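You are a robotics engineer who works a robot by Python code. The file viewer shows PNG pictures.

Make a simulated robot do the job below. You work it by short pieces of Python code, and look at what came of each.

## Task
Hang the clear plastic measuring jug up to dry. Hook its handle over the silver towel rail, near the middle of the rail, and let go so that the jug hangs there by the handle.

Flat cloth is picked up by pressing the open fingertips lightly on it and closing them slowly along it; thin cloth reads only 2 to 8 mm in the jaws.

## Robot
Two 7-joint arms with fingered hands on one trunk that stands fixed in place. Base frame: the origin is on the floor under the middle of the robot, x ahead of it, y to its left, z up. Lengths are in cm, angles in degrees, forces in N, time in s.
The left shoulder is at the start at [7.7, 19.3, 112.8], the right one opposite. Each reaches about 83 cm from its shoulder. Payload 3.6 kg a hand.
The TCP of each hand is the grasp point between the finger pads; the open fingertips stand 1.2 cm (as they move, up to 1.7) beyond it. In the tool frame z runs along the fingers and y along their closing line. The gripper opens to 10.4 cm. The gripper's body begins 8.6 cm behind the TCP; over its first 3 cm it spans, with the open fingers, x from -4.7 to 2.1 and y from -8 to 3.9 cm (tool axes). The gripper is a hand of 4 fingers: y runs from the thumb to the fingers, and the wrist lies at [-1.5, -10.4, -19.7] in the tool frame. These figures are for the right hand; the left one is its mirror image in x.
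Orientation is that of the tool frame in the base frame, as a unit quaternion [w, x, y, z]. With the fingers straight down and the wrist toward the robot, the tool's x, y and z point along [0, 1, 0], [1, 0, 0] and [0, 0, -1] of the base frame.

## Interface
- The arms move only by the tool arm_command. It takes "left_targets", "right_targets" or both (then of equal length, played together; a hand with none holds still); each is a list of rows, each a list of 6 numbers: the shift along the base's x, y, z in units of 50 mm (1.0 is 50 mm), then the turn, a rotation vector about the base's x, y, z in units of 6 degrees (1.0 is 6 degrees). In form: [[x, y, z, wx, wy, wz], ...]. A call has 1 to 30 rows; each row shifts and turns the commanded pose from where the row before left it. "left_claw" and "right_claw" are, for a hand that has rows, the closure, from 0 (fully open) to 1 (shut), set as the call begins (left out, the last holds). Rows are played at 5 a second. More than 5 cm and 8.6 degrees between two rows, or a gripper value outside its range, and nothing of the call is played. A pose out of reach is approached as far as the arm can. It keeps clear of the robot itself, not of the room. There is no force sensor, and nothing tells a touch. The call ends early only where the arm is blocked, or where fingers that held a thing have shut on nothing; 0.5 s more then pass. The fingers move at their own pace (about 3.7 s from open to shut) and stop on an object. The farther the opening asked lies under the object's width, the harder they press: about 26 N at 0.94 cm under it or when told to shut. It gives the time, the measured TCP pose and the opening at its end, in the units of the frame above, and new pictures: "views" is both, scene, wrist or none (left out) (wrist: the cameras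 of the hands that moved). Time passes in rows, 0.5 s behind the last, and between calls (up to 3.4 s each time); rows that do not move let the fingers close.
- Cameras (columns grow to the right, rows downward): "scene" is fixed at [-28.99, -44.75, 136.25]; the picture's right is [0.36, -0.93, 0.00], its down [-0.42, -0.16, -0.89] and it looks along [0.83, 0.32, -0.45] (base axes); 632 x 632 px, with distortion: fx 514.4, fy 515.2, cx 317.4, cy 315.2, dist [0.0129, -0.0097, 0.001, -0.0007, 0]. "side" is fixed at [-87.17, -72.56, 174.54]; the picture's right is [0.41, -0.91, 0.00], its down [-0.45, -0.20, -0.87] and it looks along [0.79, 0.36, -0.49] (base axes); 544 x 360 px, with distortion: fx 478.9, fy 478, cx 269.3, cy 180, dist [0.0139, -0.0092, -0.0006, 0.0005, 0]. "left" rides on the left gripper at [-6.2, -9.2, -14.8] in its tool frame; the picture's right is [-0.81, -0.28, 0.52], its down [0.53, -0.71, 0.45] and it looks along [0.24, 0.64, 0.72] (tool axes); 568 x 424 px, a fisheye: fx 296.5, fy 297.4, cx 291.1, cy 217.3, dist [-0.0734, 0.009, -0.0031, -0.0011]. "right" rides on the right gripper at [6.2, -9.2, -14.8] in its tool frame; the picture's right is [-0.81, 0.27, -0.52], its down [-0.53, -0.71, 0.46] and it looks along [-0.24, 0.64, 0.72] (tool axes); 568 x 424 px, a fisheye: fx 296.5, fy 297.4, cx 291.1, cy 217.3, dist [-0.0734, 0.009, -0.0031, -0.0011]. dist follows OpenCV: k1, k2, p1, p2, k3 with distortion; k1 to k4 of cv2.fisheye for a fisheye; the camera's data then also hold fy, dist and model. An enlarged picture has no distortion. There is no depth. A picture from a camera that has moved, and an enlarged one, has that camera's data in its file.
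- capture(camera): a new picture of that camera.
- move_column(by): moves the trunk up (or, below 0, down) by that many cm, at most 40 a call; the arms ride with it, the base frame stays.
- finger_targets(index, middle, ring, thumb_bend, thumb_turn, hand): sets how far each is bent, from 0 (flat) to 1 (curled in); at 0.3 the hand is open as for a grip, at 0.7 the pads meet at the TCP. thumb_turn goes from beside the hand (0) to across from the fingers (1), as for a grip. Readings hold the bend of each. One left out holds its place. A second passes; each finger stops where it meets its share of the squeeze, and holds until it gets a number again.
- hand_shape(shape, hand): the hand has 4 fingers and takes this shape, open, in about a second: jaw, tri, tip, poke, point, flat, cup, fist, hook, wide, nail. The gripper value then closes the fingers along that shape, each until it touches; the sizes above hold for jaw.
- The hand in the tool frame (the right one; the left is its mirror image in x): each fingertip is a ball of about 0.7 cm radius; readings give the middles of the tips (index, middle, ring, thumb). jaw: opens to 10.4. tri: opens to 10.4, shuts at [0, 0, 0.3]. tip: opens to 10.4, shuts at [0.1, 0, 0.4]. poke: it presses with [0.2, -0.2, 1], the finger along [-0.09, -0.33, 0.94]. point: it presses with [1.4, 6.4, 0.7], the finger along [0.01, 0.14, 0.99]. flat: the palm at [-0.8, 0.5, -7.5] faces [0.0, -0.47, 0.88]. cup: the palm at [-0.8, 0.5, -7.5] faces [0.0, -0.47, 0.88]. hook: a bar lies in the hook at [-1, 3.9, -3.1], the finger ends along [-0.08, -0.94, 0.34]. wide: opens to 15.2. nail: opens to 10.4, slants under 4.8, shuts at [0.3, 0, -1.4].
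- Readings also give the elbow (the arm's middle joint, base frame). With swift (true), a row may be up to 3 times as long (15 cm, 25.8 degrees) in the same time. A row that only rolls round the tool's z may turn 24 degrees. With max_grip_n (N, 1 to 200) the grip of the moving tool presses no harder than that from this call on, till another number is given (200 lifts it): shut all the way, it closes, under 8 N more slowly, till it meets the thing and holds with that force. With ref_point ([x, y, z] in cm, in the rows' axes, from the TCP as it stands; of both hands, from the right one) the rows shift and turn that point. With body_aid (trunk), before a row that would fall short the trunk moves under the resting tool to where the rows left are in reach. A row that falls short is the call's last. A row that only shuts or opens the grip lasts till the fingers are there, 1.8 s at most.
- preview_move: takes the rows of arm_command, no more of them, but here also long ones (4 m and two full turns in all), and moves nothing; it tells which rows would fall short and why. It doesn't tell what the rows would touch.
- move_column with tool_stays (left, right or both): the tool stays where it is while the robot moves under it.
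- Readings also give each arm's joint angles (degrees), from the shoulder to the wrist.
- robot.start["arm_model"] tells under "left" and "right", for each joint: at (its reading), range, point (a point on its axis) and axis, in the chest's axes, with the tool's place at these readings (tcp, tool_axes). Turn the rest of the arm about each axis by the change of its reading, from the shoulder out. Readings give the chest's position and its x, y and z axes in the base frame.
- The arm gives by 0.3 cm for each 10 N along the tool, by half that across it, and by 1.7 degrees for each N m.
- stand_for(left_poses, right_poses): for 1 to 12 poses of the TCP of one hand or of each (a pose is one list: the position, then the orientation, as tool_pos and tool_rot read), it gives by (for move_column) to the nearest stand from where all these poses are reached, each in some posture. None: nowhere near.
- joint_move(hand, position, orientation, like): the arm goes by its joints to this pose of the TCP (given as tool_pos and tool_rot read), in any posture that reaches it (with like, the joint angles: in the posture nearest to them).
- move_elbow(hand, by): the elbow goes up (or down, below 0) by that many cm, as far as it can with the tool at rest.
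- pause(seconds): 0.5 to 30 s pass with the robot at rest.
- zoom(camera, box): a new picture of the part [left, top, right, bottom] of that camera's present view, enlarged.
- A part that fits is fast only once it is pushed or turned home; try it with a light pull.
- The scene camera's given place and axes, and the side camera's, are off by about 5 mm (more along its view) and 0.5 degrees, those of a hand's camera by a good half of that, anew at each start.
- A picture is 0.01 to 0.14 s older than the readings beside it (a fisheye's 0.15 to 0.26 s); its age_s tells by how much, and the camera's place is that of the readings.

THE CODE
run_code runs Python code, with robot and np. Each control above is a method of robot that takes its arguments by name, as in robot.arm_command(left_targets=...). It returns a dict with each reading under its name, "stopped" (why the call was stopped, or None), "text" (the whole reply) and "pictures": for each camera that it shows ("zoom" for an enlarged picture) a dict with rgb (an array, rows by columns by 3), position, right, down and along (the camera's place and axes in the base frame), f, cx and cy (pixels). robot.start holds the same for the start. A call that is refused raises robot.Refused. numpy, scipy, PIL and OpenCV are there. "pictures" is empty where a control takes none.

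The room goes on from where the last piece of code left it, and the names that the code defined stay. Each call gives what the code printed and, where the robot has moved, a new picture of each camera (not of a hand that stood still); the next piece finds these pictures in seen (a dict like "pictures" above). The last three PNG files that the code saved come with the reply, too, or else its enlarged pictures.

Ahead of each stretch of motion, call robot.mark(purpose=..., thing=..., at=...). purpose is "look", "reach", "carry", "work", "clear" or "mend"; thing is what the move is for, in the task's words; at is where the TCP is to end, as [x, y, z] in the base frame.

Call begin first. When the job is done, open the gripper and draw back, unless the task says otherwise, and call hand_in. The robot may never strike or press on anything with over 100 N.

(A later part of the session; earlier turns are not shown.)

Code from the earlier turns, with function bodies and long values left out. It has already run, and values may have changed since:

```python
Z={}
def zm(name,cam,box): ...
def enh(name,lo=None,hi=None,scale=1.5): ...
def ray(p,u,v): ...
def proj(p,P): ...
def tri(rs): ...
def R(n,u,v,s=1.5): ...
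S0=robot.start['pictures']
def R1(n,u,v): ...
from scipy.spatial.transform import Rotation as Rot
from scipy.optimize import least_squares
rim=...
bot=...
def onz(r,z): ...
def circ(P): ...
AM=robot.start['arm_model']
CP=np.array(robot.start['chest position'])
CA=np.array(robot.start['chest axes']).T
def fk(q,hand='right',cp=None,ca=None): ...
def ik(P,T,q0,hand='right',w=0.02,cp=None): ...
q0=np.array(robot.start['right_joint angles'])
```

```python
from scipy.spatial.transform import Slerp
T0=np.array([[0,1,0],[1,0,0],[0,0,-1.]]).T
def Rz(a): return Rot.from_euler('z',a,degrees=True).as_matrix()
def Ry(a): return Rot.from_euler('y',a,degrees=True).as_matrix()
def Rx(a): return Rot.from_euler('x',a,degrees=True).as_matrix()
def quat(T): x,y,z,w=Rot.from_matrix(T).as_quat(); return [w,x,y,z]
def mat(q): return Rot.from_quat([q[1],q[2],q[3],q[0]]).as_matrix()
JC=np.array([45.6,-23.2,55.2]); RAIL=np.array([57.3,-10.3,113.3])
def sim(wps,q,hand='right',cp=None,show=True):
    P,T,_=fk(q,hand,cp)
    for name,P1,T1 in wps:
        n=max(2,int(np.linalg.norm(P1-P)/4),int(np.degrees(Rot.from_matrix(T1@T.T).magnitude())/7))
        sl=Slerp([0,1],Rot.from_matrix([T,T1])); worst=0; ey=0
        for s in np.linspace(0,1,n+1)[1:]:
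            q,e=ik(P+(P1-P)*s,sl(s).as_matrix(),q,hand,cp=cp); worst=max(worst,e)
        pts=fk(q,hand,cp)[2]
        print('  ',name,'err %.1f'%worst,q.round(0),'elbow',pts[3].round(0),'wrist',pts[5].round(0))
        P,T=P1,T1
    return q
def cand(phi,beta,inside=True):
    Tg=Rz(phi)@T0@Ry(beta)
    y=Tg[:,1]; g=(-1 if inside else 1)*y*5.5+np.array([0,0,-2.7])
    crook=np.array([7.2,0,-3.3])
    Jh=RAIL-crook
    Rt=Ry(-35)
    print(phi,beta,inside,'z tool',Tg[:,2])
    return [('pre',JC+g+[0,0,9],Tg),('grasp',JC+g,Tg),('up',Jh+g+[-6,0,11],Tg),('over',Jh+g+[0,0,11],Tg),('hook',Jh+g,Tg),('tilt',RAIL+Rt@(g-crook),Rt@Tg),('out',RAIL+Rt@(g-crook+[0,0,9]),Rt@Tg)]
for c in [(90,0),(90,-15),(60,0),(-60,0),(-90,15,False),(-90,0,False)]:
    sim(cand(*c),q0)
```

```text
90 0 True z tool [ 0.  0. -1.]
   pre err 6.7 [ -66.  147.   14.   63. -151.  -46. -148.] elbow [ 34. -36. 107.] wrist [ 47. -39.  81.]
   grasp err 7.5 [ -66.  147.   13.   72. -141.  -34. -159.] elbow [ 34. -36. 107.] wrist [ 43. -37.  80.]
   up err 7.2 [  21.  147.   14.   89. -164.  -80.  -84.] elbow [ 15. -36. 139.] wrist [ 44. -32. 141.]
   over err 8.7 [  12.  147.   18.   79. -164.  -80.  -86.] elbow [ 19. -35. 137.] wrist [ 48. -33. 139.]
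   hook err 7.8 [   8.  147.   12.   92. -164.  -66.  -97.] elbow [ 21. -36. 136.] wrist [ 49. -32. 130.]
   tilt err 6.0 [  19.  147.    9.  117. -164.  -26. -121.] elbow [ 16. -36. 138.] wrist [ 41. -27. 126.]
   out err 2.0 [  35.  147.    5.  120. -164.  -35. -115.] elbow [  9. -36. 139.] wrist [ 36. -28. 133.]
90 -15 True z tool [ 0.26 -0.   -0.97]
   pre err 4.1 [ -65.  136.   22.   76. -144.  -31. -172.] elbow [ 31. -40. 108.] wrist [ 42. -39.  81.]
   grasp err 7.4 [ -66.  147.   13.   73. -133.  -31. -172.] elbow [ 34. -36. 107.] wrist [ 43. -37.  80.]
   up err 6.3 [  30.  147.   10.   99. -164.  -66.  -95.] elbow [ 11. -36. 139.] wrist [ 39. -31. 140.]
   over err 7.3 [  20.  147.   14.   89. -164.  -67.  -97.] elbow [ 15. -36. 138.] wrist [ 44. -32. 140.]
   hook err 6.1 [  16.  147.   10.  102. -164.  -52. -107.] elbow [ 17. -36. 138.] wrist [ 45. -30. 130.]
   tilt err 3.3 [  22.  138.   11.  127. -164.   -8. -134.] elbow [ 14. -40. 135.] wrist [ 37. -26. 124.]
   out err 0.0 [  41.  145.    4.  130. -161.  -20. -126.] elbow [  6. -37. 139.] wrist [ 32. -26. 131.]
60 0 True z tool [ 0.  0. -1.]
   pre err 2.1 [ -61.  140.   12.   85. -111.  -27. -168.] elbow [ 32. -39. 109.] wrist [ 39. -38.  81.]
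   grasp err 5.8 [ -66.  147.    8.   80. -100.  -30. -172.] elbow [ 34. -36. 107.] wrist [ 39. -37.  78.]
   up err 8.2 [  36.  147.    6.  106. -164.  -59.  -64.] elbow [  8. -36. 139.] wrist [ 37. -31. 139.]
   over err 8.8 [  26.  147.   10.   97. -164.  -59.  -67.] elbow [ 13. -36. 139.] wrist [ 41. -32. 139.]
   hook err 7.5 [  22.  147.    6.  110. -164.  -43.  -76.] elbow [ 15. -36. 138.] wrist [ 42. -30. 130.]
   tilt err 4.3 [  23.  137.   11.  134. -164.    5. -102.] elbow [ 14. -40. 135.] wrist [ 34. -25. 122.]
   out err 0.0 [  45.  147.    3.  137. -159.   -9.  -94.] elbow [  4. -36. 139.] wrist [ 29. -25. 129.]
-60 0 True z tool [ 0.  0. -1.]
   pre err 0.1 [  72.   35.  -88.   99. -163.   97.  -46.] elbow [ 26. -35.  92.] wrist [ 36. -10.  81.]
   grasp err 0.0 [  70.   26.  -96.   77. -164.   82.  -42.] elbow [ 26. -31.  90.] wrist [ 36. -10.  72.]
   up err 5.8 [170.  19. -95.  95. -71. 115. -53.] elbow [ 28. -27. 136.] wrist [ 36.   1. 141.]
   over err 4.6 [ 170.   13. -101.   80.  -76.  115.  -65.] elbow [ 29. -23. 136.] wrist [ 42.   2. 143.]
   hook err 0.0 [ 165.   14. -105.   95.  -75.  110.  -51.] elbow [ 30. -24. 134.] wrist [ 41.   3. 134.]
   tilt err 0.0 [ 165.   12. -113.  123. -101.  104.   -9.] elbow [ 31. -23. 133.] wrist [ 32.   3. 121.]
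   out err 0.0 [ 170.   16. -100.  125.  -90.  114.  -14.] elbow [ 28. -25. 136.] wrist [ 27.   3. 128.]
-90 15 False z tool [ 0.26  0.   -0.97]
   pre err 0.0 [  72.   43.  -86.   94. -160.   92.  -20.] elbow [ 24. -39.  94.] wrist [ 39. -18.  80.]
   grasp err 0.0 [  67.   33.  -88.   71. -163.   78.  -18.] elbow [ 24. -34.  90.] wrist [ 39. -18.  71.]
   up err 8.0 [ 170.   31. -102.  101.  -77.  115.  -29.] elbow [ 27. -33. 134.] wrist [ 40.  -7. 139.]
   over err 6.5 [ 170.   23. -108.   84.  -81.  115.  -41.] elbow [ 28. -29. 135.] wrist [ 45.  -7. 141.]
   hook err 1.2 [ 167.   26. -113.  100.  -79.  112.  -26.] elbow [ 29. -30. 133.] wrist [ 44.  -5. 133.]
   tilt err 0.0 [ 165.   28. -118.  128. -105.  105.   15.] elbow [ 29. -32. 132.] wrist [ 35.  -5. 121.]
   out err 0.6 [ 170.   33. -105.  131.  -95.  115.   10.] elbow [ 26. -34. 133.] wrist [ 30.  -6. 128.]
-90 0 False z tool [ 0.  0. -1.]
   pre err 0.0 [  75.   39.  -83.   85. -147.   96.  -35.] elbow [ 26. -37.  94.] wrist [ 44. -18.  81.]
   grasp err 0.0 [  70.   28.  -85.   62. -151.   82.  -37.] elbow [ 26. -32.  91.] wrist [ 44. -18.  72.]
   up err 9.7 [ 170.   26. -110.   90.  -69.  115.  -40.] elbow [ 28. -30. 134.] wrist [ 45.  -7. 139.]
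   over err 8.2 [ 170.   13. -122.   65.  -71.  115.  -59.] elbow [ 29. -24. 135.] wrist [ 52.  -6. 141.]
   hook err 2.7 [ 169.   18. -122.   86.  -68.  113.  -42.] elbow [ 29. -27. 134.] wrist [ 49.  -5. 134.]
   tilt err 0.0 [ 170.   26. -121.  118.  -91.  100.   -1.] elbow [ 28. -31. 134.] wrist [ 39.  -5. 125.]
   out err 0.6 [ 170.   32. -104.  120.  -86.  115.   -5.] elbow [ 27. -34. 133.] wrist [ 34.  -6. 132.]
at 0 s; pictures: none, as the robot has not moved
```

```python
def long_rows(wps,P,T):
    rows=[]
    for _,P1,T1 in wps:
        rows.append(list((P1-P)/5)+list(np.degrees(Rot.from_matrix(T1@T.T).as_rotvec())/6)); P,T=P1,T1
    return [[float(x) for x in r] for r in rows]
P0=np.array(robot.start['right_tool_pos']);TT0=mat(robot.start['right_tool_rot'])
for c in [(90,0),(90,-15),(90,-30),(60,0),(60,-15),(-60,0),(-90,15,False),(-90,30,False)]:
    w=cand(*c)
    try:
        r=robot.preview_move(right_targets=long_rows(w,P0,TT0)); print(r['text'])
    except robot.Refused as e: print('ref',e)
    print(robot.stand_for(right_poses=[[float(x) for x in list(P)+quat(T)] for _,P,T in w])['text'])
print(r.keys())
```

```text
90 0 True z tool [ 0.  0. -1.]
right hand would fall short: row 1, 2, 3, 4, 5, 6, 7 (row 1: joint 7 at its end (1 is at the shoulder); short by 47.3 cm and 69.0 degrees; another posture of the arm reaches the last pose; with body_aid the robot looks for a place from which the rows are in reach)
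right fingertips at the last pose, as now bent (base frame): [[45.5, -10.0, 116.3], [47.0, -9.9, 117.2], [48.1, -9.9, 118.5], [46.0, -21.7, 116.7]]
by: None
90 -15 True z tool [ 0.26 -0.   -0.97]
right hand would fall short: row 1, 2, 3, 4, 5, 6, 7 (row 1: joint 7 at its end (1 is at the shoulder); short by 47.0 cm and 69.0 degrees; another posture of the arm reaches the last pose; with body_aid the robot looks for a place from which the rows are in reach)
right fingertips at the last pose, as now bent (base frame): [[45.7, -10.0, 116.3], [46.9, -9.9, 117.5], [47.7, -9.9, 119.1], [46.0, -21.7, 116.8]]
by: 0.0
90 -30 True z tool [ 0.5  -0.   -0.87]
right hand would fall short: row 1, 2, 3, 4, 5, 6 (row 1: joint 7 at its end (1 is at the shoulder); short by 46.5 cm and 71.0 degrees; another posture of the arm reaches the last pose; with body_aid the robot looks for a place from which the rows are in reach)
right fingertips at the last pose, as now bent (base frame): [[45.9, -10.0, 116.2], [46.7, -9.9, 117.7], [47.0, -9.9, 119.5], [46.0, -21.7, 116.8]]
by: -10.0
60 0 True z tool [ 0.  0. -1.]
right hand would fall short: row 1, 2, 3, 4, 5, 6 (row 1: joint 7 at its end (1 is at the shoulder); short by 39.6 cm and 39.0 degrees; another posture of the arm reaches the last pose; with body_aid the robot looks for a place from which the rows are in reach)
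right fingertips at the last pose, as now bent (base frame): [[45.7, -9.7, 116.5], [47.0, -10.5, 117.2], [48.0, -11.4, 118.4], [41.3, -20.2, 113.5]]
by: 0.0
60 -15 True z tool [ 0.22 -0.13 -0.97]
right hand would fall short: row 1, 2, 3, 4, 5, 6, 7 (row 1: joint 1, 5 at its end (1 is at the shoulder); short by 7.3 cm and 7.0 degrees; the last pose is in reach with the trunk moved by -5.0 cm; with body_aid the robot looks for a place from which the rows are in reach)
right fingertips at the last pose, as now bent (base frame): [[45.9, -9.8, 116.4], [46.9, -10.5, 117.5], [47.5, -11.3, 119.0], [41.3, -20.2, 113.5]]
by: -10.0
-60 0 True z tool [ 0.  0. -1.]
right hand would fall short: row 3, 4, 5, 7 (row 3: the arm would meet the robot's body; short by 13.0 cm and 0.0 degrees; the last pose is in reach with the trunk moved by 5.0 cm; with body_aid the robot looks for a place from which the rows are in reach)
right fingertips at the last pose, as now bent (base frame): [[46.6, -10.3, 117.1], [45.5, -11.2, 116.2], [44.0, -12.1, 115.6], [41.3, -0.4, 113.5]]
by: None
-90 15 False z tool [ 0.26  0.   -0.97]
right hand would fall short: row 3, 4, 5, 7 (row 3: joint 1, 6 at its end (1 is at the shoulder); short by 12.0 cm and 0.0 degrees; the last pose is in reach with the trunk moved by 5.0 cm; with body_aid the robot looks for a place from which the rows are in reach)
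right fingertips at the last pose, as now bent (base frame): [[46.5, -21.6, 117.2], [45.4, -21.7, 115.8], [44.0, -21.7, 114.8], [46.0, -9.9, 116.8]]
by: None
-90 30 False z tool [ 0.5   0.   -0.87]
right hand would fall short: row 1, 3, 4, 5, 7 (row 1: joint 4 at its end (1 is at the shoulder); short by 34.4 cm and 53.0 degrees; another posture of the arm reaches the last pose; with body_aid the robot looks for a place from which the rows are in reach)
right fingertips at the last pose, as now bent (base frame): [[46.4, -21.6, 117.3], [45.7, -21.7, 115.7], [44.7, -21.7, 114.4], [46.0, -9.9, 116.8]]
by: None
dict_keys(['stopped', 'text', 'right hand would fall short', 'right fingertips at the last pose, as now bent (base frame)', 'pictures'])
at 0 s; pictures: scene, side
```

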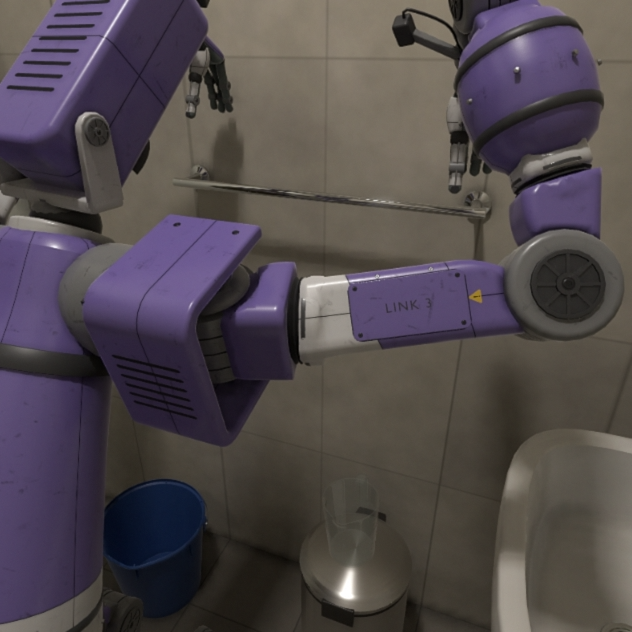

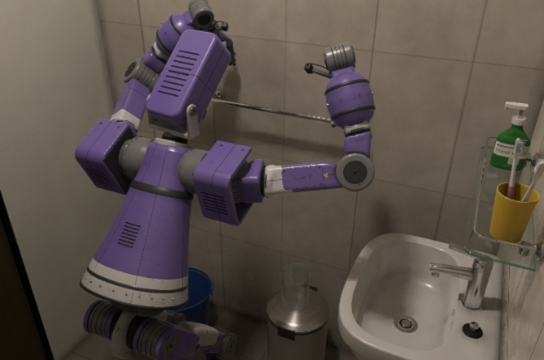

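```python
import time
def pv(w,P=None,T=None,hand='right'):
    P=P0 if P is None else P; T=TT0 if T is None else T
    try:
        r=robot.preview_move(**{hand+'_targets':long_rows(w,P,T)}); return r['text'].split('\n')[0]
    except robot.Refused as e: return 'ref '+str(e)
def cand2(phi,beta,inside,h,t_ins,t_end=35,yy=-11):
    Tg=Rz(phi)@T0@Ry(beta)
    y=Tg[:,1]; g=(-1 if inside else 1)*y*5.5+np.array([0,0,-2.7])
    crook=np.array([7.2,0,-3.3]); RL=np.array([57.3,yy,113.3-h])
    Ri=Ry(-t_ins);Rt=Ry(-t_end)
    return [('pre',JC+g+[0,0,9],Tg),('grasp',JC+g,Tg),('up',RL+Ri@(g-crook+[-3,0,11]),Ri@Tg),('over',RL+Ri@(g-crook+[0,0,11]),Ri@Tg),('hook',RL+Ri@(g-crook),Ri@Tg),('tilt',RL+Rt@(g-crook),Rt@Tg),('out',RL+Rt@(g-crook+[0,0,7]),Rt@Tg)]
for c in [(-90,0,False),(-90,10,False),(-105,0,False)]:
  for h in (10,15):
    for ti in (0,20):
        print(c,h,ti,pv(cand2(*c,h,ti)))
# where is the shoulder at other trunk heights?
def sf(P,T): return robot.stand_for(right_poses=[[float(x) for x in list(P)+quat(T)]])['by']
t=time.time()
for el in (0,30,60):
    d=np.array([np.cos(np.radians(el)),0,np.sin(np.radians(el))])
    T=Ry(-(el+53))@T0
    out=[]
    for L in range(54,80,3):
        W=np.array([7.7,-19.3,112.8])+d*L
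        out.append((L,sf(W+T@np.array([1.5,10.4,19.7]),T)))
    print(el,out,time.time()-t)
```

```text
(-90, 0, False) 10 0 right hand would fall short: row 3 (row 3: joint 1, 6 at its end (1 is at the shoulder); short by 1.4 cm and 0.0 degrees; another posture of the arm reaches the last pose; with body_aid the robot looks for a place from which the rows are in reach)
(-90, 0, False) 10 20 every row is in reach
(-90, 0, False) 15 0 every row is in reach
(-90, 0, False) 15 20 every row is in reach
(-90, 10, False) 10 0 right hand would fall short: row 3 (row 3: joint 1, 6 at its end (1 is at the shoulder); short by 0.4 cm and 0.0 degrees; another posture of the arm reaches the last pose; with body_aid the robot looks for a place from which the rows are in reach)
(-90, 10, False) 10 20 every row is in reach
(-90, 10, False) 15 0 every row is in reach
(-90, 10, False) 15 20 every row is in reach
(-105, 0, False) 10 0 right hand would fall short: row 3, 4 (row 3: joint 1, 6 at its end (1 is at the shoulder); short by 3.3 cm and 0.0 degrees; another posture of the arm reaches the last pose; with body_aid the robot looks for a place from which the rows are in reach)
(-105, 0, False) 10 20 every row is in reach
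(-105, 0, False) 15 0 every row is in reach
(-105, 0, False) 15 20 every row is in reach
0 [(54, -10.0), (57, -10.0), (60, None), (63, None), (66, None), (69, None), (72, None), (75, None), (78, None)] 1.0453448295593262
30 [(54, 10.0), (57, 10.0), (60, None), (63, None), (66, None), (69, None), (72, None), (75, None), (78, None)] 2.0935399532318115
60 [(54, 10.0), (57, 10.0), (60, 10.0), (63, 10.0), (66, None), (69, None), (72, None), (75, None), (78, None)] 3.123934268951416
at 0 s; pictures: scene, side
```

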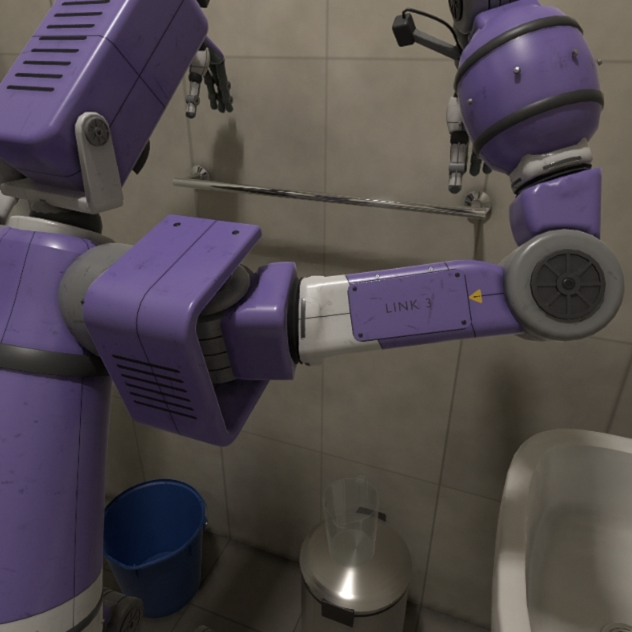

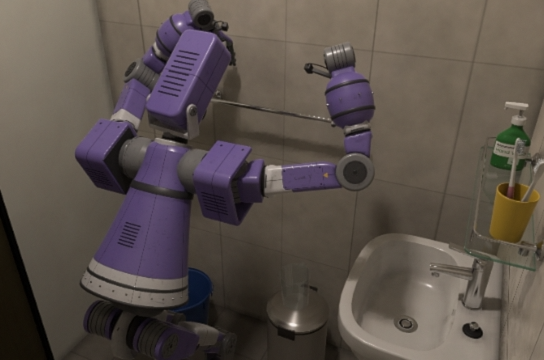

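```python
CMD={'P':P0.copy(),'T':TT0.copy()}
def make_rows(fn,vmax=4.6,wmax=7.5,ramp=2.5):
    # fn(s), s in 0..1 -> (P,T); returns evenly paced rows with eased ends
    ss=np.linspace(0,1,401); ps=[fn(s) for s in ss]
    c=np.r_[0,np.cumsum([max(np.linalg.norm(b[0]-a[0])/vmax,np.degrees(Rot.from_matrix(b[1]@a[1].T).magnitude())/wmax,1e-9) for a,b in zip(ps,ps[1:])])]
    n=1
    while True:
        i=np.arange(n)+1; w=np.minimum(1,np.minimum(i,n+1-i)/ramp)
        if w.sum()>=c[-1]: break
        n+=1
    s=np.interp(np.cumsum(w)/w.sum()*c[-1],c,ss)
    wp=[('',*fn(x)) for x in s]
    return long_rows(wp,*fn(0)),wp[-1][1:]
def line(P1,T1):
    Pa,Ta=CMD['P'].copy(),CMD['T'].copy(); rv=Rot.from_matrix(T1@Ta.T).as_rotvec()
    return lambda s:(Pa+(np.array(P1)-Pa)*s,Rot.from_rotvec(rv*s).as_matrix()@Ta)
def go(fn,claw=None,dry=False,extra={},**kw):
    global last
    rows,end=make_rows(fn,**kw)
    t=robot.preview_move(right_targets=rows)['text'].split('\n')[0]; print(len(rows),'rows:',t)
    if dry or 'every row' not in t: return None
    a=dict(right_targets=rows,**extra)
    if claw is not None: a['right_claw']=claw
    last=robot.arm_command(**a); print(last['text'])
    CMD['P'],CMD['T']=end
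    print('cmd',CMD['P'],'rot err',np.degrees(Rot.from_matrix(mat(last['right_tool_rot'])@CMD['T'].T).as_rotvec()))
    return last
Tg=Rz(-90)@T0
Ppre=np.array([46.0,-28.8,61.5])
robot.mark(purpose='reach',thing='clear plastic measuring jug',at=[46.0,-28.8,52.5])
go(line(Ppre,Tg),claw=0.45)
```

```text
16 rows: every row is in reach
time: 3.6
left_tool_pos: [54.02, 8.26, 126.98]
left_tool_rot: [0.0, 0.706, 0.708, 0.0]
left_gripper_width: 10.38
left_shape: jaw
left_bend: [0.3, 0.3, 0.3, 0.3, 0.97]
left_fingertips: [[-0.56, 5.81, 0.31], [1.17, 5.86, 0.41], [2.9, 5.96, -0.09], [0.02, -5.95, 0.26]]
left_joint angles: [144.6, 21.2, -57.0, 78.4, 70.6, -114.1, 49.6]
left_elbow: [34.2, 28.17, 126.52]
right_tool_pos: [45.97, -28.8, 61.43]
right_tool_rot: [0.001, 1.0, -0.001, -0.001]
right_gripper_width: 5.67
right_shape: jaw
right_bend: [0.48, 0.48, 0.48, 0.49, 1.0]
right_fingertips: [[0.52, 3.68, 0.36], [-1.04, 3.57, 0.38], [-2.69, 3.61, -0.11], [-0.06, -3.62, 0.3]]
right_joint angles: [75.2, 38.8, -82.2, 84.0, -147.3, 95.8, -35.9]
right_elbow: [26.11, -36.8, 94.24]
right joints allow a turn about the tool's z of: [270.0, -50.0]
trunk travel left (down, up): [-36.1, 17.5]
chest position: [6.01, 0.01, 113.89]
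chest axes: [[0.8575, 0.0, -0.5144], [0.0, 1.0, -0.0001], [0.5144, 0.0, 0.8575]]
cmd [ 46.  -28.8  61.5] rot err [-0.11  0.11 -0.11]
at 4 s; pictures: scene, right, side
```

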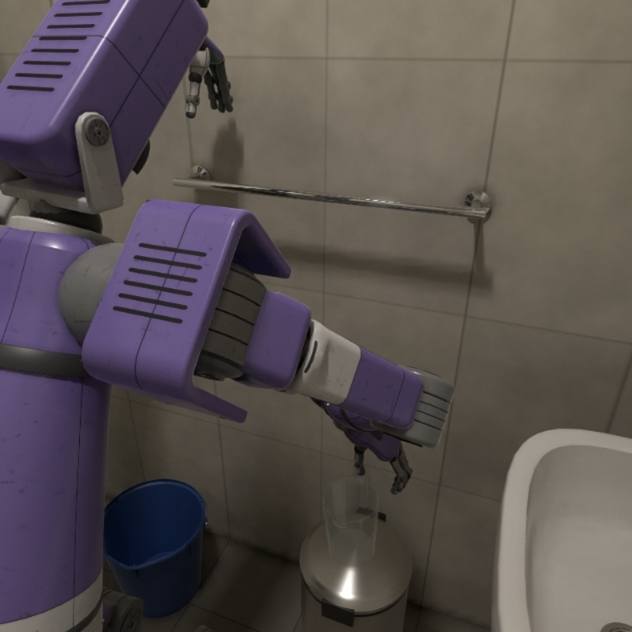

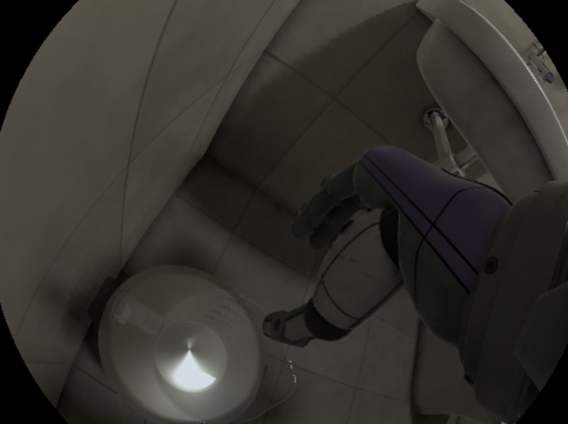

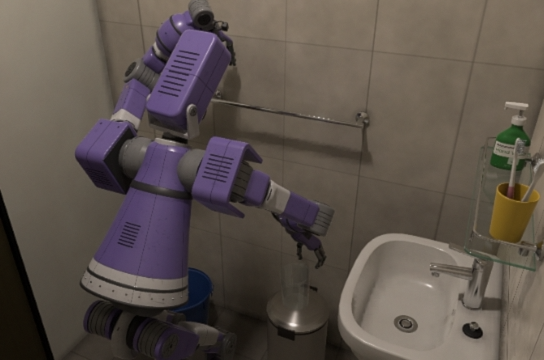

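```python
S1=dict(seen)
zm('a1','right',[95,245,315,424]); enh('a1',hi=130,scale=1.75)
zm('a2','right',[100,280,180,360]); enh('a2',hi=120)
zm('a3','scene',[300,430,440,570]); enh('a3',hi=120)
```

```text
a1 (568, 568, 3) {'position': array([ 52.14, -19.66,  76.23]), 'right': array([-0.81, -0.27,  0.52]), 'down': array([-0.53,  0.71, -0.46]), 'along': array([-0.25, -0.65, -0.72]), 'f': 448.9, 'cx': 521.8, 'cy': -11.6, 'age_s': 0.159}
a2 (568, 568, 3) {'position': array([ 52.14, -19.66,  76.23]), 'right': array([-0.81, -0.27,  0.52]), 'down': array([-0.53,  0.71, -0.46]), 'along': array([-0.25, -0.65, -0.72]), 'f': 1140.1, 'cx': 1030.9, 'cy': -230.1, 'age_s': 0.159}
a3 (632, 632, 3) {'position': array([-28.99, -44.75, 136.25]), 'right': array([ 0.36, -0.93,  0.  ]), 'down': array([-0.42, -0.16, -0.89]), 'along': array([ 0.83,  0.32, -0.45]), 'f': 2325.5, 'cx': 78.3, 'cy': -515.4, 'age_s': 0.085}
at 4 s; pictures: a2e.png, a3.png, a3e.png
```

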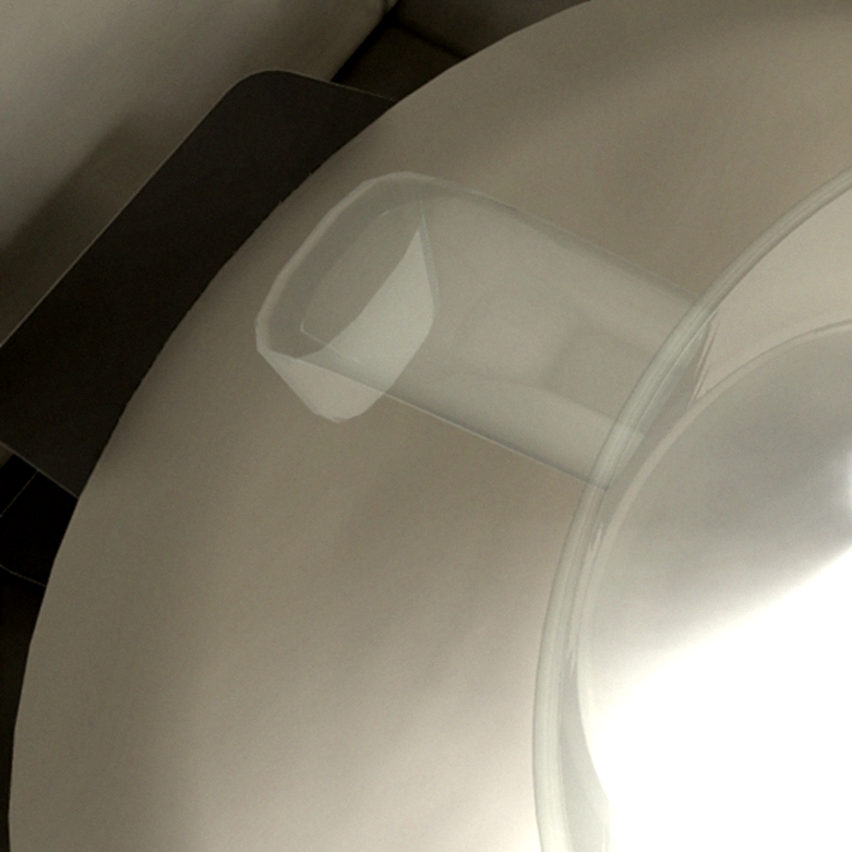

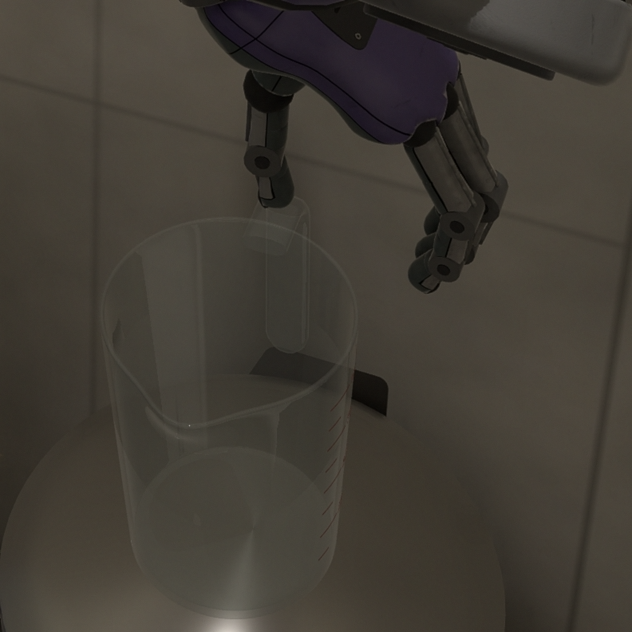

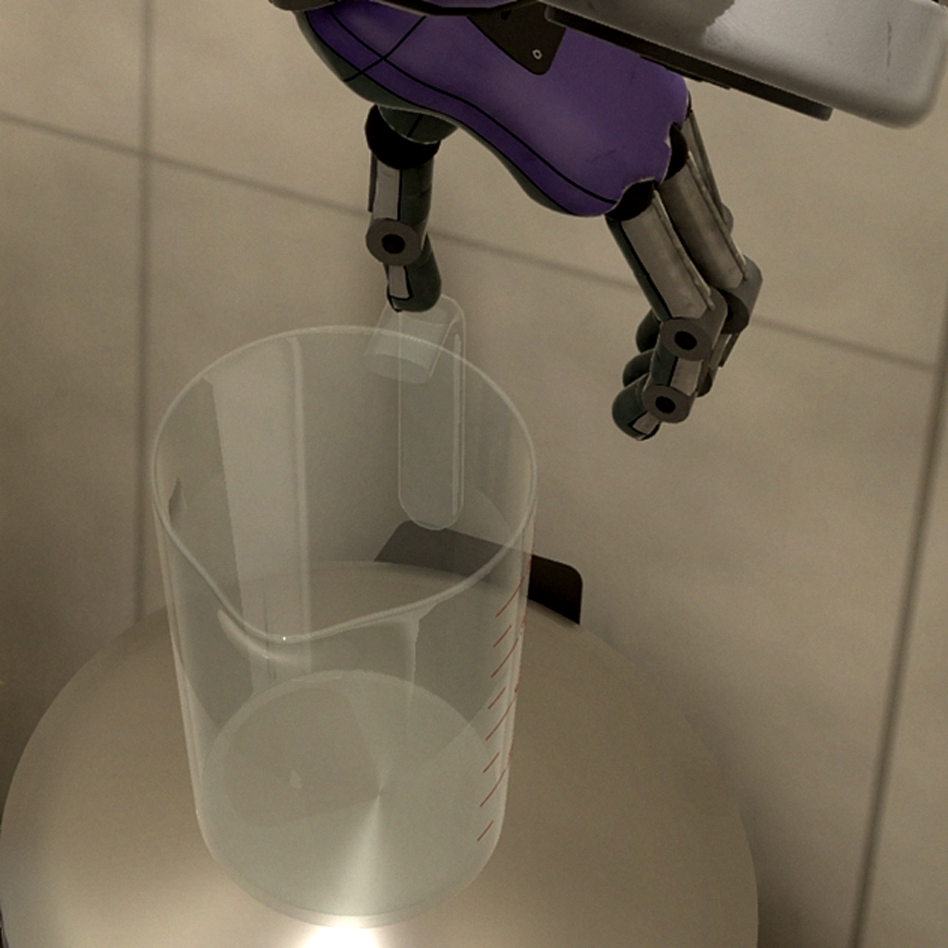

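View /workdir/runs/start0/a1e.png

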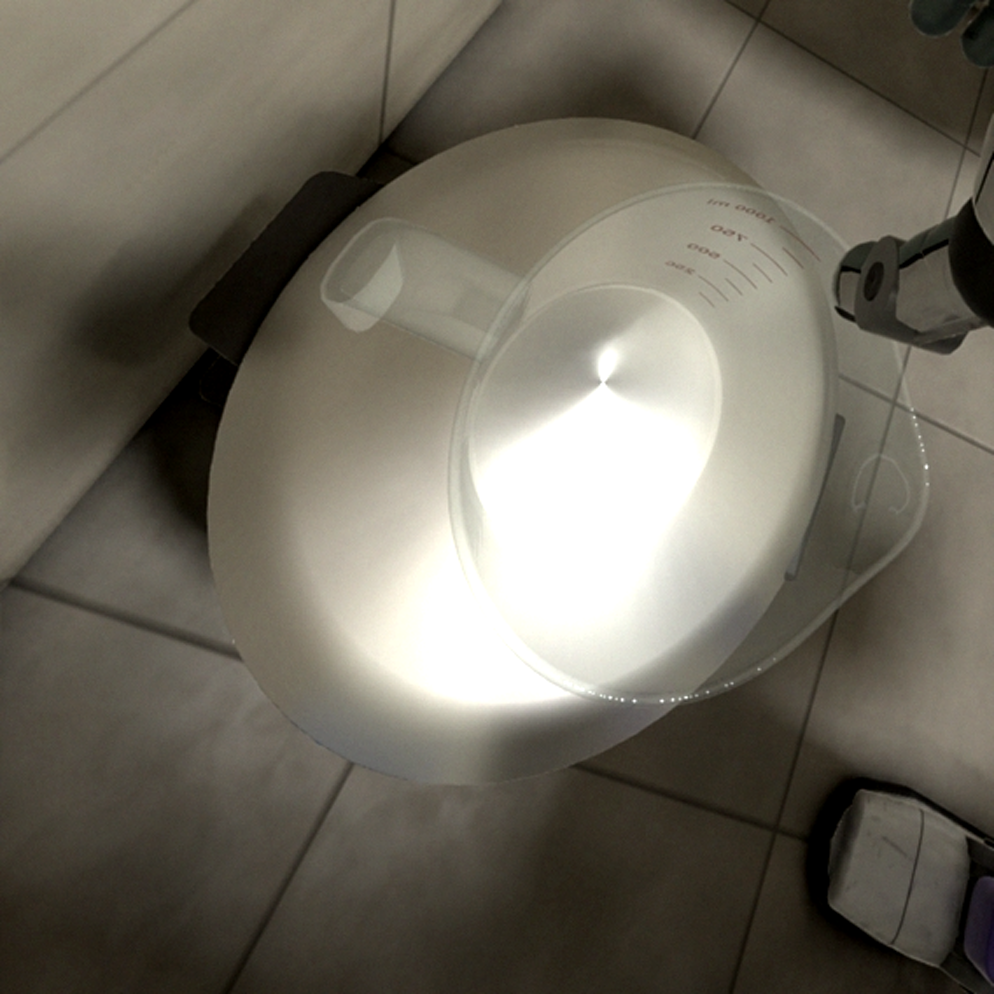

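```python
rimA=[(452,480),(466,390),(515,290),(580,228),(650,193),(720,187),(790,208),(845,250),(460,560),(510,645),(590,692),(680,699),(760,668)]
for z in (54.5,55,55.5,56):
    print(z,circ(np.array([onz(R('a1',*uv,1.75),z) for uv in rimA])),'spout',onz(R('a1',922,515,1.75),z))
botA=[(470,440),(490,360),(545,303),(620,285),(690,315),(721,390),(710,455)]
for z in (40,40.5,41): print(z,circ(np.array([onz(R('a1',*uv,1.75),z) for uv in botA])))
print('lid',tri([R('z5',484,708),R('z6',471,461),R('z4',343,335),R('a1',603,382,1.75)]))
for z in (52.5,53.2):
    print('handle',z,[onz(R('a2',*uv),z)[:2] for uv in [(697,303),(420,177),(608,488),(272,352),(315,235),(370,285)]])
for z in (43.5,44.5): print('tip',z,[onz(R('a2',*uv),z)[:2] for uv in [(335,418),(400,375),(435,315)]])
def tips(r,hand='right'): return np.array(r[hand+'_fingertips'])@mat(r[hand+'_tool_rot']).T+np.array(r[hand+'_tool_pos'])
print(tips(last)); print(proj(Z['a3'],tips(last))*1.5+.25); print(proj(Z['a1'],tips(last))*1.75+.375)
print(proj(Z['r2'],tips(robot.start)), proj(Z['h1'],tips(robot.start,'left')))
```

```text
54.5 (array([ 45.77, -23.35]), np.float64(5.53), np.float64(0.07)) spout [ 39.05 -23.11  54.5 ]
55 (array([ 45.92, -23.26]), np.float64(5.4), np.float64(0.07)) spout [ 39.35 -23.03  55.  ]
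55.5 (array([ 46.06, -23.18]), np.float64(5.27), np.float64(0.07)) spout [ 39.65 -22.95  55.5 ]
56 (array([ 46.21, -23.09]), np.float64(5.15), np.float64(0.06)) spout [ 39.95 -22.87  56.  ]
40 (array([ 45.36, -24.25]), np.float64(4.7), np.float64(0.08))
40.5 (array([ 45.45, -24.19]), np.float64(4.63), np.float64(0.08))
41 (array([ 45.55, -24.13]), np.float64(4.57), np.float64(0.08))
lid (array([ 46.04, -24.69,  41.13]), [0.27, 0.58, 0.72, 0.23])
handle 52.5 [array([ 51.17, -24.62]), array([ 54.57, -24.58]), array([ 50.94, -22.55]), array([ 54.69, -22.47]), array([ 55.08, -23.62]), array([ 54.3, -23.4])]
handle 53.2 [array([ 51.2 , -24.47]), array([ 54.5 , -24.44]), array([ 50.97, -22.46]), array([ 54.61, -22.39]), array([ 54.99, -23.51]), array([ 54.23, -23.29])]
tip 43.5 [array([ 54.38, -23.09]), array([ 53.99, -23.91]), array([ 54.08, -24.81])]
tip 44.5 [array([ 54.31, -22.99]), array([ 53.93, -23.78]), array([ 54.02, -24.65])]
[[ 46.48 -32.48  61.08]
 [ 44.92 -32.37  61.06]
 [ 43.27 -32.4   61.55]
 [ 45.92 -25.18  61.12]]
[[670.62 393.38]
 [654.03 430.91]
 [642.68 459.79]
 [421.83 338.19]]
[[ 919.93    9.35]
 [ 965.7    43.3 ]
 [1025.36   66.46]
 [ 848.43  287.05]]
[[263.    84.59]
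 [341.62  97.08]
 [425.82  82.21]
 [213.84 202.75]] [[391.95 594.64]
 [341.59 596.07]
 [290.92 575.66]
 [146.04 633.12]]
at 4 s; pictures: none, as the robot has not moved
```

```python
camof={'z1':'scene','z5':'scene','r1':'scene','r2':'scene','r8':'scene','h1':'scene','a3':'scene','z2':'side','r7':'side','z3':'right','z6':'right','r3':'right','r5':'right','a1':'right','a2':'right','z4':'left','r4':'left','r6':'left'}
zm('b1','right',[280,190,350,260]); zm('b2','left',[225,170,305,250]); zm('b3','left',[380,150,520,290])
camof.update(b1='right',b2='left',b3='left')
enh('b1',lo=0,hi=80,scale=1);enh('b2',lo=0,hi=130,scale=1);enh('b3',lo=0,hi=160,scale=1.5)
print(proj(Z['b1'],tips(last)),proj(Z['b2'],tips(last,'left')))
st1=last
```

```text
b1 (568, 568, 3) {'position': array([ 52.14, -19.66,  76.23]), 'right': array([-0.81, -0.27,  0.52]), 'down': array([-0.53,  0.71, -0.46]), 'along': array([-0.25, -0.65, -0.72]), 'f': 2118.9, 'cx': 108.4, 'cy': 227.0, 'age_s': 0.159}
b2 (568, 568, 3) {'position': array([ 44.84,   1.99, 141.84]), 'right': array([-0.27, -0.81, -0.52]), 'down': array([-0.71,  0.53, -0.46]), 'along': array([ 0.64,  0.24, -0.72]), 'f': 2046.4, 'cx': 470.7, 'cy': 336.2, 'age_s': 0.173}
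b3 (568, 568, 3) {'position': array([ 44.84,   1.99, 141.84]), 'right': array([-0.27, -0.81, -0.52]), 'down': array([-0.71,  0.53, -0.46]), 'along': array([ 0.64,  0.24, -0.72]), 'f': 728.7, 'cx': -226.9, 'cy': 273.8, 'age_s': 0.173}
[[ 125.67  305.95]
 [ 249.14  397.53]
 [ 410.05  460.01]
 [ -67.17 1055.  ]] [[ 387.25  266.47]
 [ 265.51  352.55]
 [ 114.41  408.58]
 [ 729.42 1448.13]]
at 4 s; pictures: b1e.png, b2e.png, b3e.png
```

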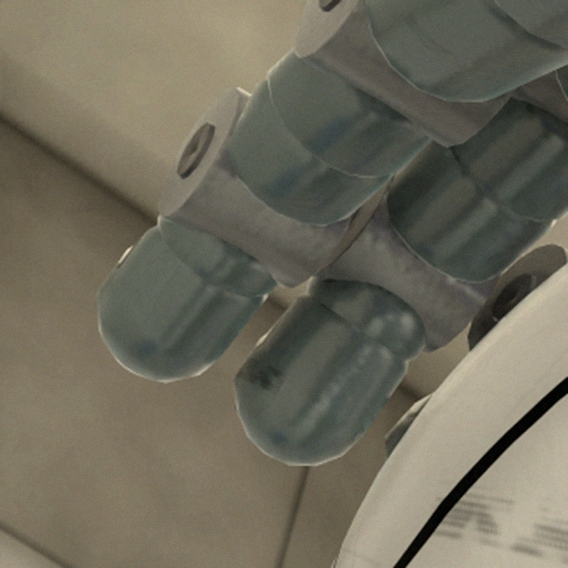

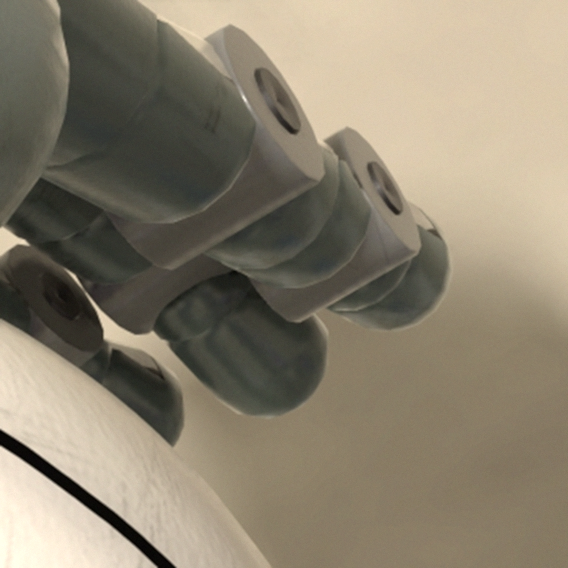

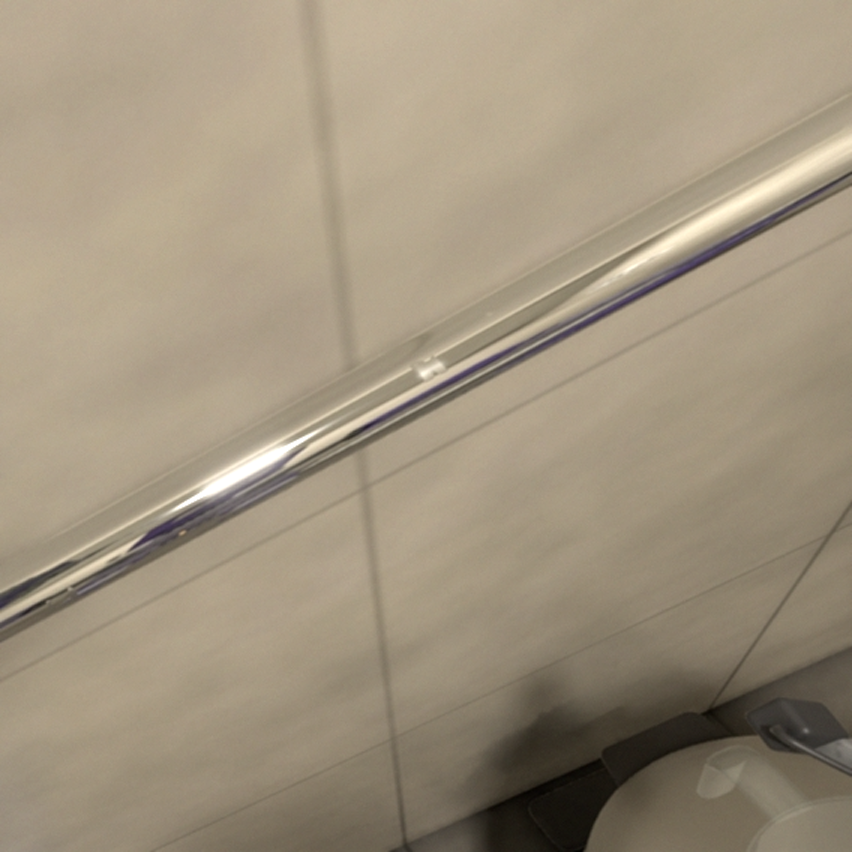

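```python
cams=['scene','side','left','right']
def corr(p,e):
    A=np.stack([p['right'],p['down'],p['along']],1); q=dict(p)
    B=A@Rot.from_rotvec(np.radians(e[3:])).as_matrix()
    q['position']=np.array(p['position'])+A@e[:3]; q['right'],q['down'],q['along']=B.T
    return q
def px(uv,s): return ((uv[0]+.5)/s-.5,(uv[1]+.5)/s-.5)
tr0=tips(robot.start);tl0=tips(robot.start,'left');tr1=tips(st1)
known=[('a3',(418,289),1.5,tr1[3]),('a3',(636,413),1.5,tr1[2]),('r2',(220,174),1,tr0[3]),('r2',(345,68),1,tr0[1]),('r2',(425,57),1,tr0[2]),
 ('h1',(165,590),1,tl0[3]),('h1',(405,557),1,tl0[0]),('h1',(358,560),1,tl0[1]),('h1',(309,541),1,tl0[2]),
 ('b1',(165,314),1,tr1[0]),('b1',(303,397),1,tr1[1]),('a1',(866,283),1.75,tr1[3]),('b2',(388,268),1,tl0[0]),('b2',(265,353),1,tl0[1]),('b2',(125,405),1,tl0[2])]
pts={'lid':[('z5',(484,708),1.5),('z6',(471,461),1.5),('z4',(343,335),1.5),('a1',(603,382),1.75),('z2',(286,254),1)],
 'rfl':[('r2',(363,268),1),('r3',(286,247),1),('r4',(459,380),1)],
 'lfl':[('r1',(254,226),1),('r5',(230,267),1),('r7',(62,122),1)],
 'lend':[('r1',(90,264),1),('r5',(50,212),1)],'rend':[('r2',(410,340),1),('r3',(285,437),1)],
 'cross':[('r8',(293,15),1),('r4',(54,299),1)],
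 'spout':[('z5',(350,515),1.5),('z6',(262,585),1.5),('z4',(507,440),1.5),('a1',(922,515),1.75)],
 'htip':[('z5',(551,362),1.5),('z6',(610,222),1.5),('z4',(232,226),1.5),('a2',(378,362),1.5)]}
rims=[(n,uv,1.5) for n in rim for uv in rim[n]]+[('a1',uv,1.75) for uv in rimA]
bots=[(n,uv,1.5) for n in bot for uv in bot[n]]+[('a1',uv,1.75) for uv in botA]
edges=[('b3',(350,370),1.5),('b3',(360,448),1.5),('b3',(0,573),1.5),('b3',(0,642),1.5),('b3',(850,93),1.5),('b3',(850,186),1.5),
 ('r6',(567,150),1),('r6',(567,254),1),('r6',(228,339),1),('r6',(275,409),1),('r3',(0,193),1),('r3',(0,283),1),('r3',(215,346),1),('r3',(200,422),1),
 ('r2',(0,268),1),('r2',(0,330),1),('r2',(270,293),1),('r2',(290,361),1),('r1',(631,291),1),('r1',(631,348),1),('r1',(330,259),1),('r1',(200,303),1)]
names=list(pts)
x0=np.r_[np.zeros(24),45.6,-23.3,54,5.7,45.4,-24,40,4.8,57.3,113.3,.9,np.concatenate([tri([ray(Z[n],*px(uv,s)) for n,uv,s in pts[k]])[0] for k in names])]
def res(x):
    E=x[:24].reshape(4,6); C={n:corr(Z[n],E[cams.index(c)]) for n,c in camof.items()}
    r=list((E/np.array([[.4,.4,.8,.5,.5,.5]]*2+[[.25,.25,.3,.3,.3,.3]]*2)).ravel())
    def pr(n,uv,s,P,sg):
        o,d=ray(C[n],*px(uv,s)); return list(np.cross(P-o,d)/sg)
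    for n,uv,s,P in known: r+=pr(n,uv,s,P,.15)
    for i,k in enumerate(names):
        for n,uv,s in pts[k]: r+=pr(n,uv,s,x[35+3*i:38+3*i],.25 if k in('spout','htip','lend','rend') else .12)
    for L,c in ((rims,x[24:28]),(bots,x[28:32])):
        for n,uv,s in L: r.append((np.linalg.norm(onz(ray(C[n],*px(uv,s)),c[2])[:2]-c[:2])-c[3])/(.12 if L is rims else .2))
    for n,uv,s in edges:
        o,d=ray(C[n],*px(uv,s)); m=np.cross(d,[0,1,0]); m/=np.linalg.norm(m)
        r.append((abs((np.array([x[32],0,x[33]])-o)@m)-x[34])/.08)
    return np.array(r)
sol=least_squares(res,x0,loss='soft_l1'); X=sol.x; E=dict(zip(cams,X[:24].reshape(4,6)))
print(E);print('rim',X[24:28],'bot',X[28:32],'rail',X[32:35]);print(dict(zip(names,X[35:].reshape(-1,3))));print(np.abs(sol.fun).max(),np.sqrt((sol.fun**2).mean()))
def CC(n): return corr(Z[n],E[camof[n]])
for z in (51.5,52.5):
    print('handle',z,[onz(ray(CC('a2'),*px(uv,1.5)),z)[:2] for uv in [(697,303),(420,177),(608,488),(272,352),(315,235),(370,285)]])
```

```text
{'scene': array([-0.05,  0.26, -0.72, -0.51, -0.05, -0.34]), 'side': array([-0.  ,  0.03, -0.2 , -0.17,  0.  , -0.25]), 'left': array([-0.03,  0.09,  0.26,  0.19, -0.01, -0.14]), 'right': array([-0.33, -0.01, -0.25,  0.01, -0.07, -0.22])}
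rim [ 45.71 -23.28  53.4    5.82] bot [ 45.51 -24.09  39.21   4.85] rail [ 58.13 112.45   0.86]
{'lid': array([ 46.11, -24.85,  39.02]), 'rfl': array([ 64.43, -38.47, 112.63]), 'lfl': array([ 64.72,  18.88, 112.51]), 'lend': array([ 58.01,  20.76, 112.53]), 'rend': array([ 58.15, -40.36, 112.49]), 'cross': array([ 64.94,  -9.59, 135.16]), 'spout': array([ 38.67, -23.27,  53.4 ]), 'htip': array([ 54.89, -23.83,  41.76])}
1.9196761593727705 0.47389538840850515
handle 51.5 [array([ 51.45, -24.56]), array([ 54.99, -24.51]), array([ 51.19, -22.4 ]), array([ 55.1, -22.3]), array([ 55.51, -23.5 ]), array([ 54.7 , -23.28])]
handle 52.5 [array([ 51.49, -24.35]), array([ 54.89, -24.3 ]), array([ 51.24, -22.28]), array([ 54.99, -22.19]), array([ 55.39, -23.34]), array([ 54.61, -23.12])]
at 4 s; pictures: none, as the robot has not moved
```

```python
Pg=np.array([46.1,-29.0,50.7])
robot.mark(purpose='reach',thing='clear plastic measuring jug',at=[float(x) for x in Pg])
r=go(line(Pg,Tg),claw=0.6,vmax=2.5)
if r and not r['stopped']:
    last=robot.arm_command(right_targets=[[0]*6]*3,right_claw=1.0); print(last['text'])
    zm('g1','scene',[300,440,440,580]); enh('g1',hi=120)
```

```text
6 rows: every row is in reach
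time: 5.2
left_tool_pos: [54.0, 8.25, 126.99]
left_tool_rot: [0.0, 0.706, 0.708, 0.0]
left_gripper_width: 10.38
left_shape: jaw
left_bend: [0.3, 0.3, 0.3, 0.3, 0.97]
left_fingertips: [[-0.56, 5.81, 0.31], [1.17, 5.86, 0.41], [2.9, 5.96, -0.09], [0.02, -5.95, 0.26]]
left_joint angles: [144.6, 21.2, -57.0, 78.4, 70.6, -114.1, 49.6]
left_elbow: [34.2, 28.17, 126.52]
right_tool_pos: [46.08, -29.0, 50.39]
right_tool_rot: [0.001, 1.0, 0.0, -0.001]
right_gripper_width: 4.12
right_shape: jaw
right_bend: [0.54, 0.54, 0.54, 0.55, 1.0]
right_fingertips: [[0.58, 2.81, 0.42], [-1.03, 2.8, 0.38], [-2.71, 2.92, -0.01], [0.07, -2.89, 0.3]]
right_joint angles: [71.2, 24.5, -88.7, 52.7, -148.3, 75.9, -37.0]
right_elbow: [26.86, -29.6, 90.19]
right joints allow a turn about the tool's z of: [30.0, -50.0]
trunk travel left (down, up): [-36.1, 17.5]
chest position: [5.99, -0.0, 113.88]
chest axes: [[0.8576, 0.0, -0.5143], [0.0, 1.0, 0.0], [0.5143, 0.0, 0.8576]]
cmd [ 46.1 -29.   50.7] rot err [-0.11  0.11 -0.  ]
time: 7.5
left_tool_pos: [54.0, 8.26, 126.99]
left_tool_rot: [0.0, 0.706, 0.708, -0.001]
left_gripper_width: 10.38
left_shape: jaw
left_bend: [0.3, 0.3, 0.3, 0.3, 0.97]
left_fingertips: [[-0.56, 5.81, 0.31], [1.17, 5.86, 0.41], [2.9, 5.96, -0.09], [0.02, -5.95, 0.26]]
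left_joint angles: [144.6, 21.2, -57.0, 78.4, 70.6, -114.1, 49.6]
left_elbow: [34.2, 28.17, 126.52]
right_tool_pos: [46.08, -29.01, 50.4]
right_tool_rot: [0.001, 1.0, 0.0, -0.001]
right_gripper_width: 0.0
right_shape: jaw
right_bend: [0.7, 0.71, 0.72, 0.71, 1.0]
right_fingertips: [[0.69, 0.5, 0.37], [-1.0, 0.51, 0.31], [-2.71, -0.09, 0.02], [0.04, -0.66, 0.33]]
right_joint angles: [71.1, 24.6, -88.7, 52.8, -148.4, 76.0, -36.9]
right_elbow: [26.86, -29.6, 90.19]
right joints allow a turn about the tool's z of: [30.0, -50.0]
trunk travel left (down, up): [-36.1, 17.5]
chest position: [6.0, -0.0, 113.88]
chest axes: [[0.8576, 0.0, -0.5143], [0.0, 1.0, 0.0], [0.5143, 0.0, 0.8576]]
g1 (632, 632, 3) {'position': array([-28.99, -44.75, 136.25]), 'right': array([ 0.36, -0.93,  0.  ]), 'down': array([-0.42, -0.16, -0.89]), 'along': array([ 0.83,  0.32, -0.45]), 'f': 2325.5, 'cx': 78.3, 'cy': -560.4, 'age_s': 0.074}
at 8 s; pictures: scene, right, side, g1.png, g1e.png
```

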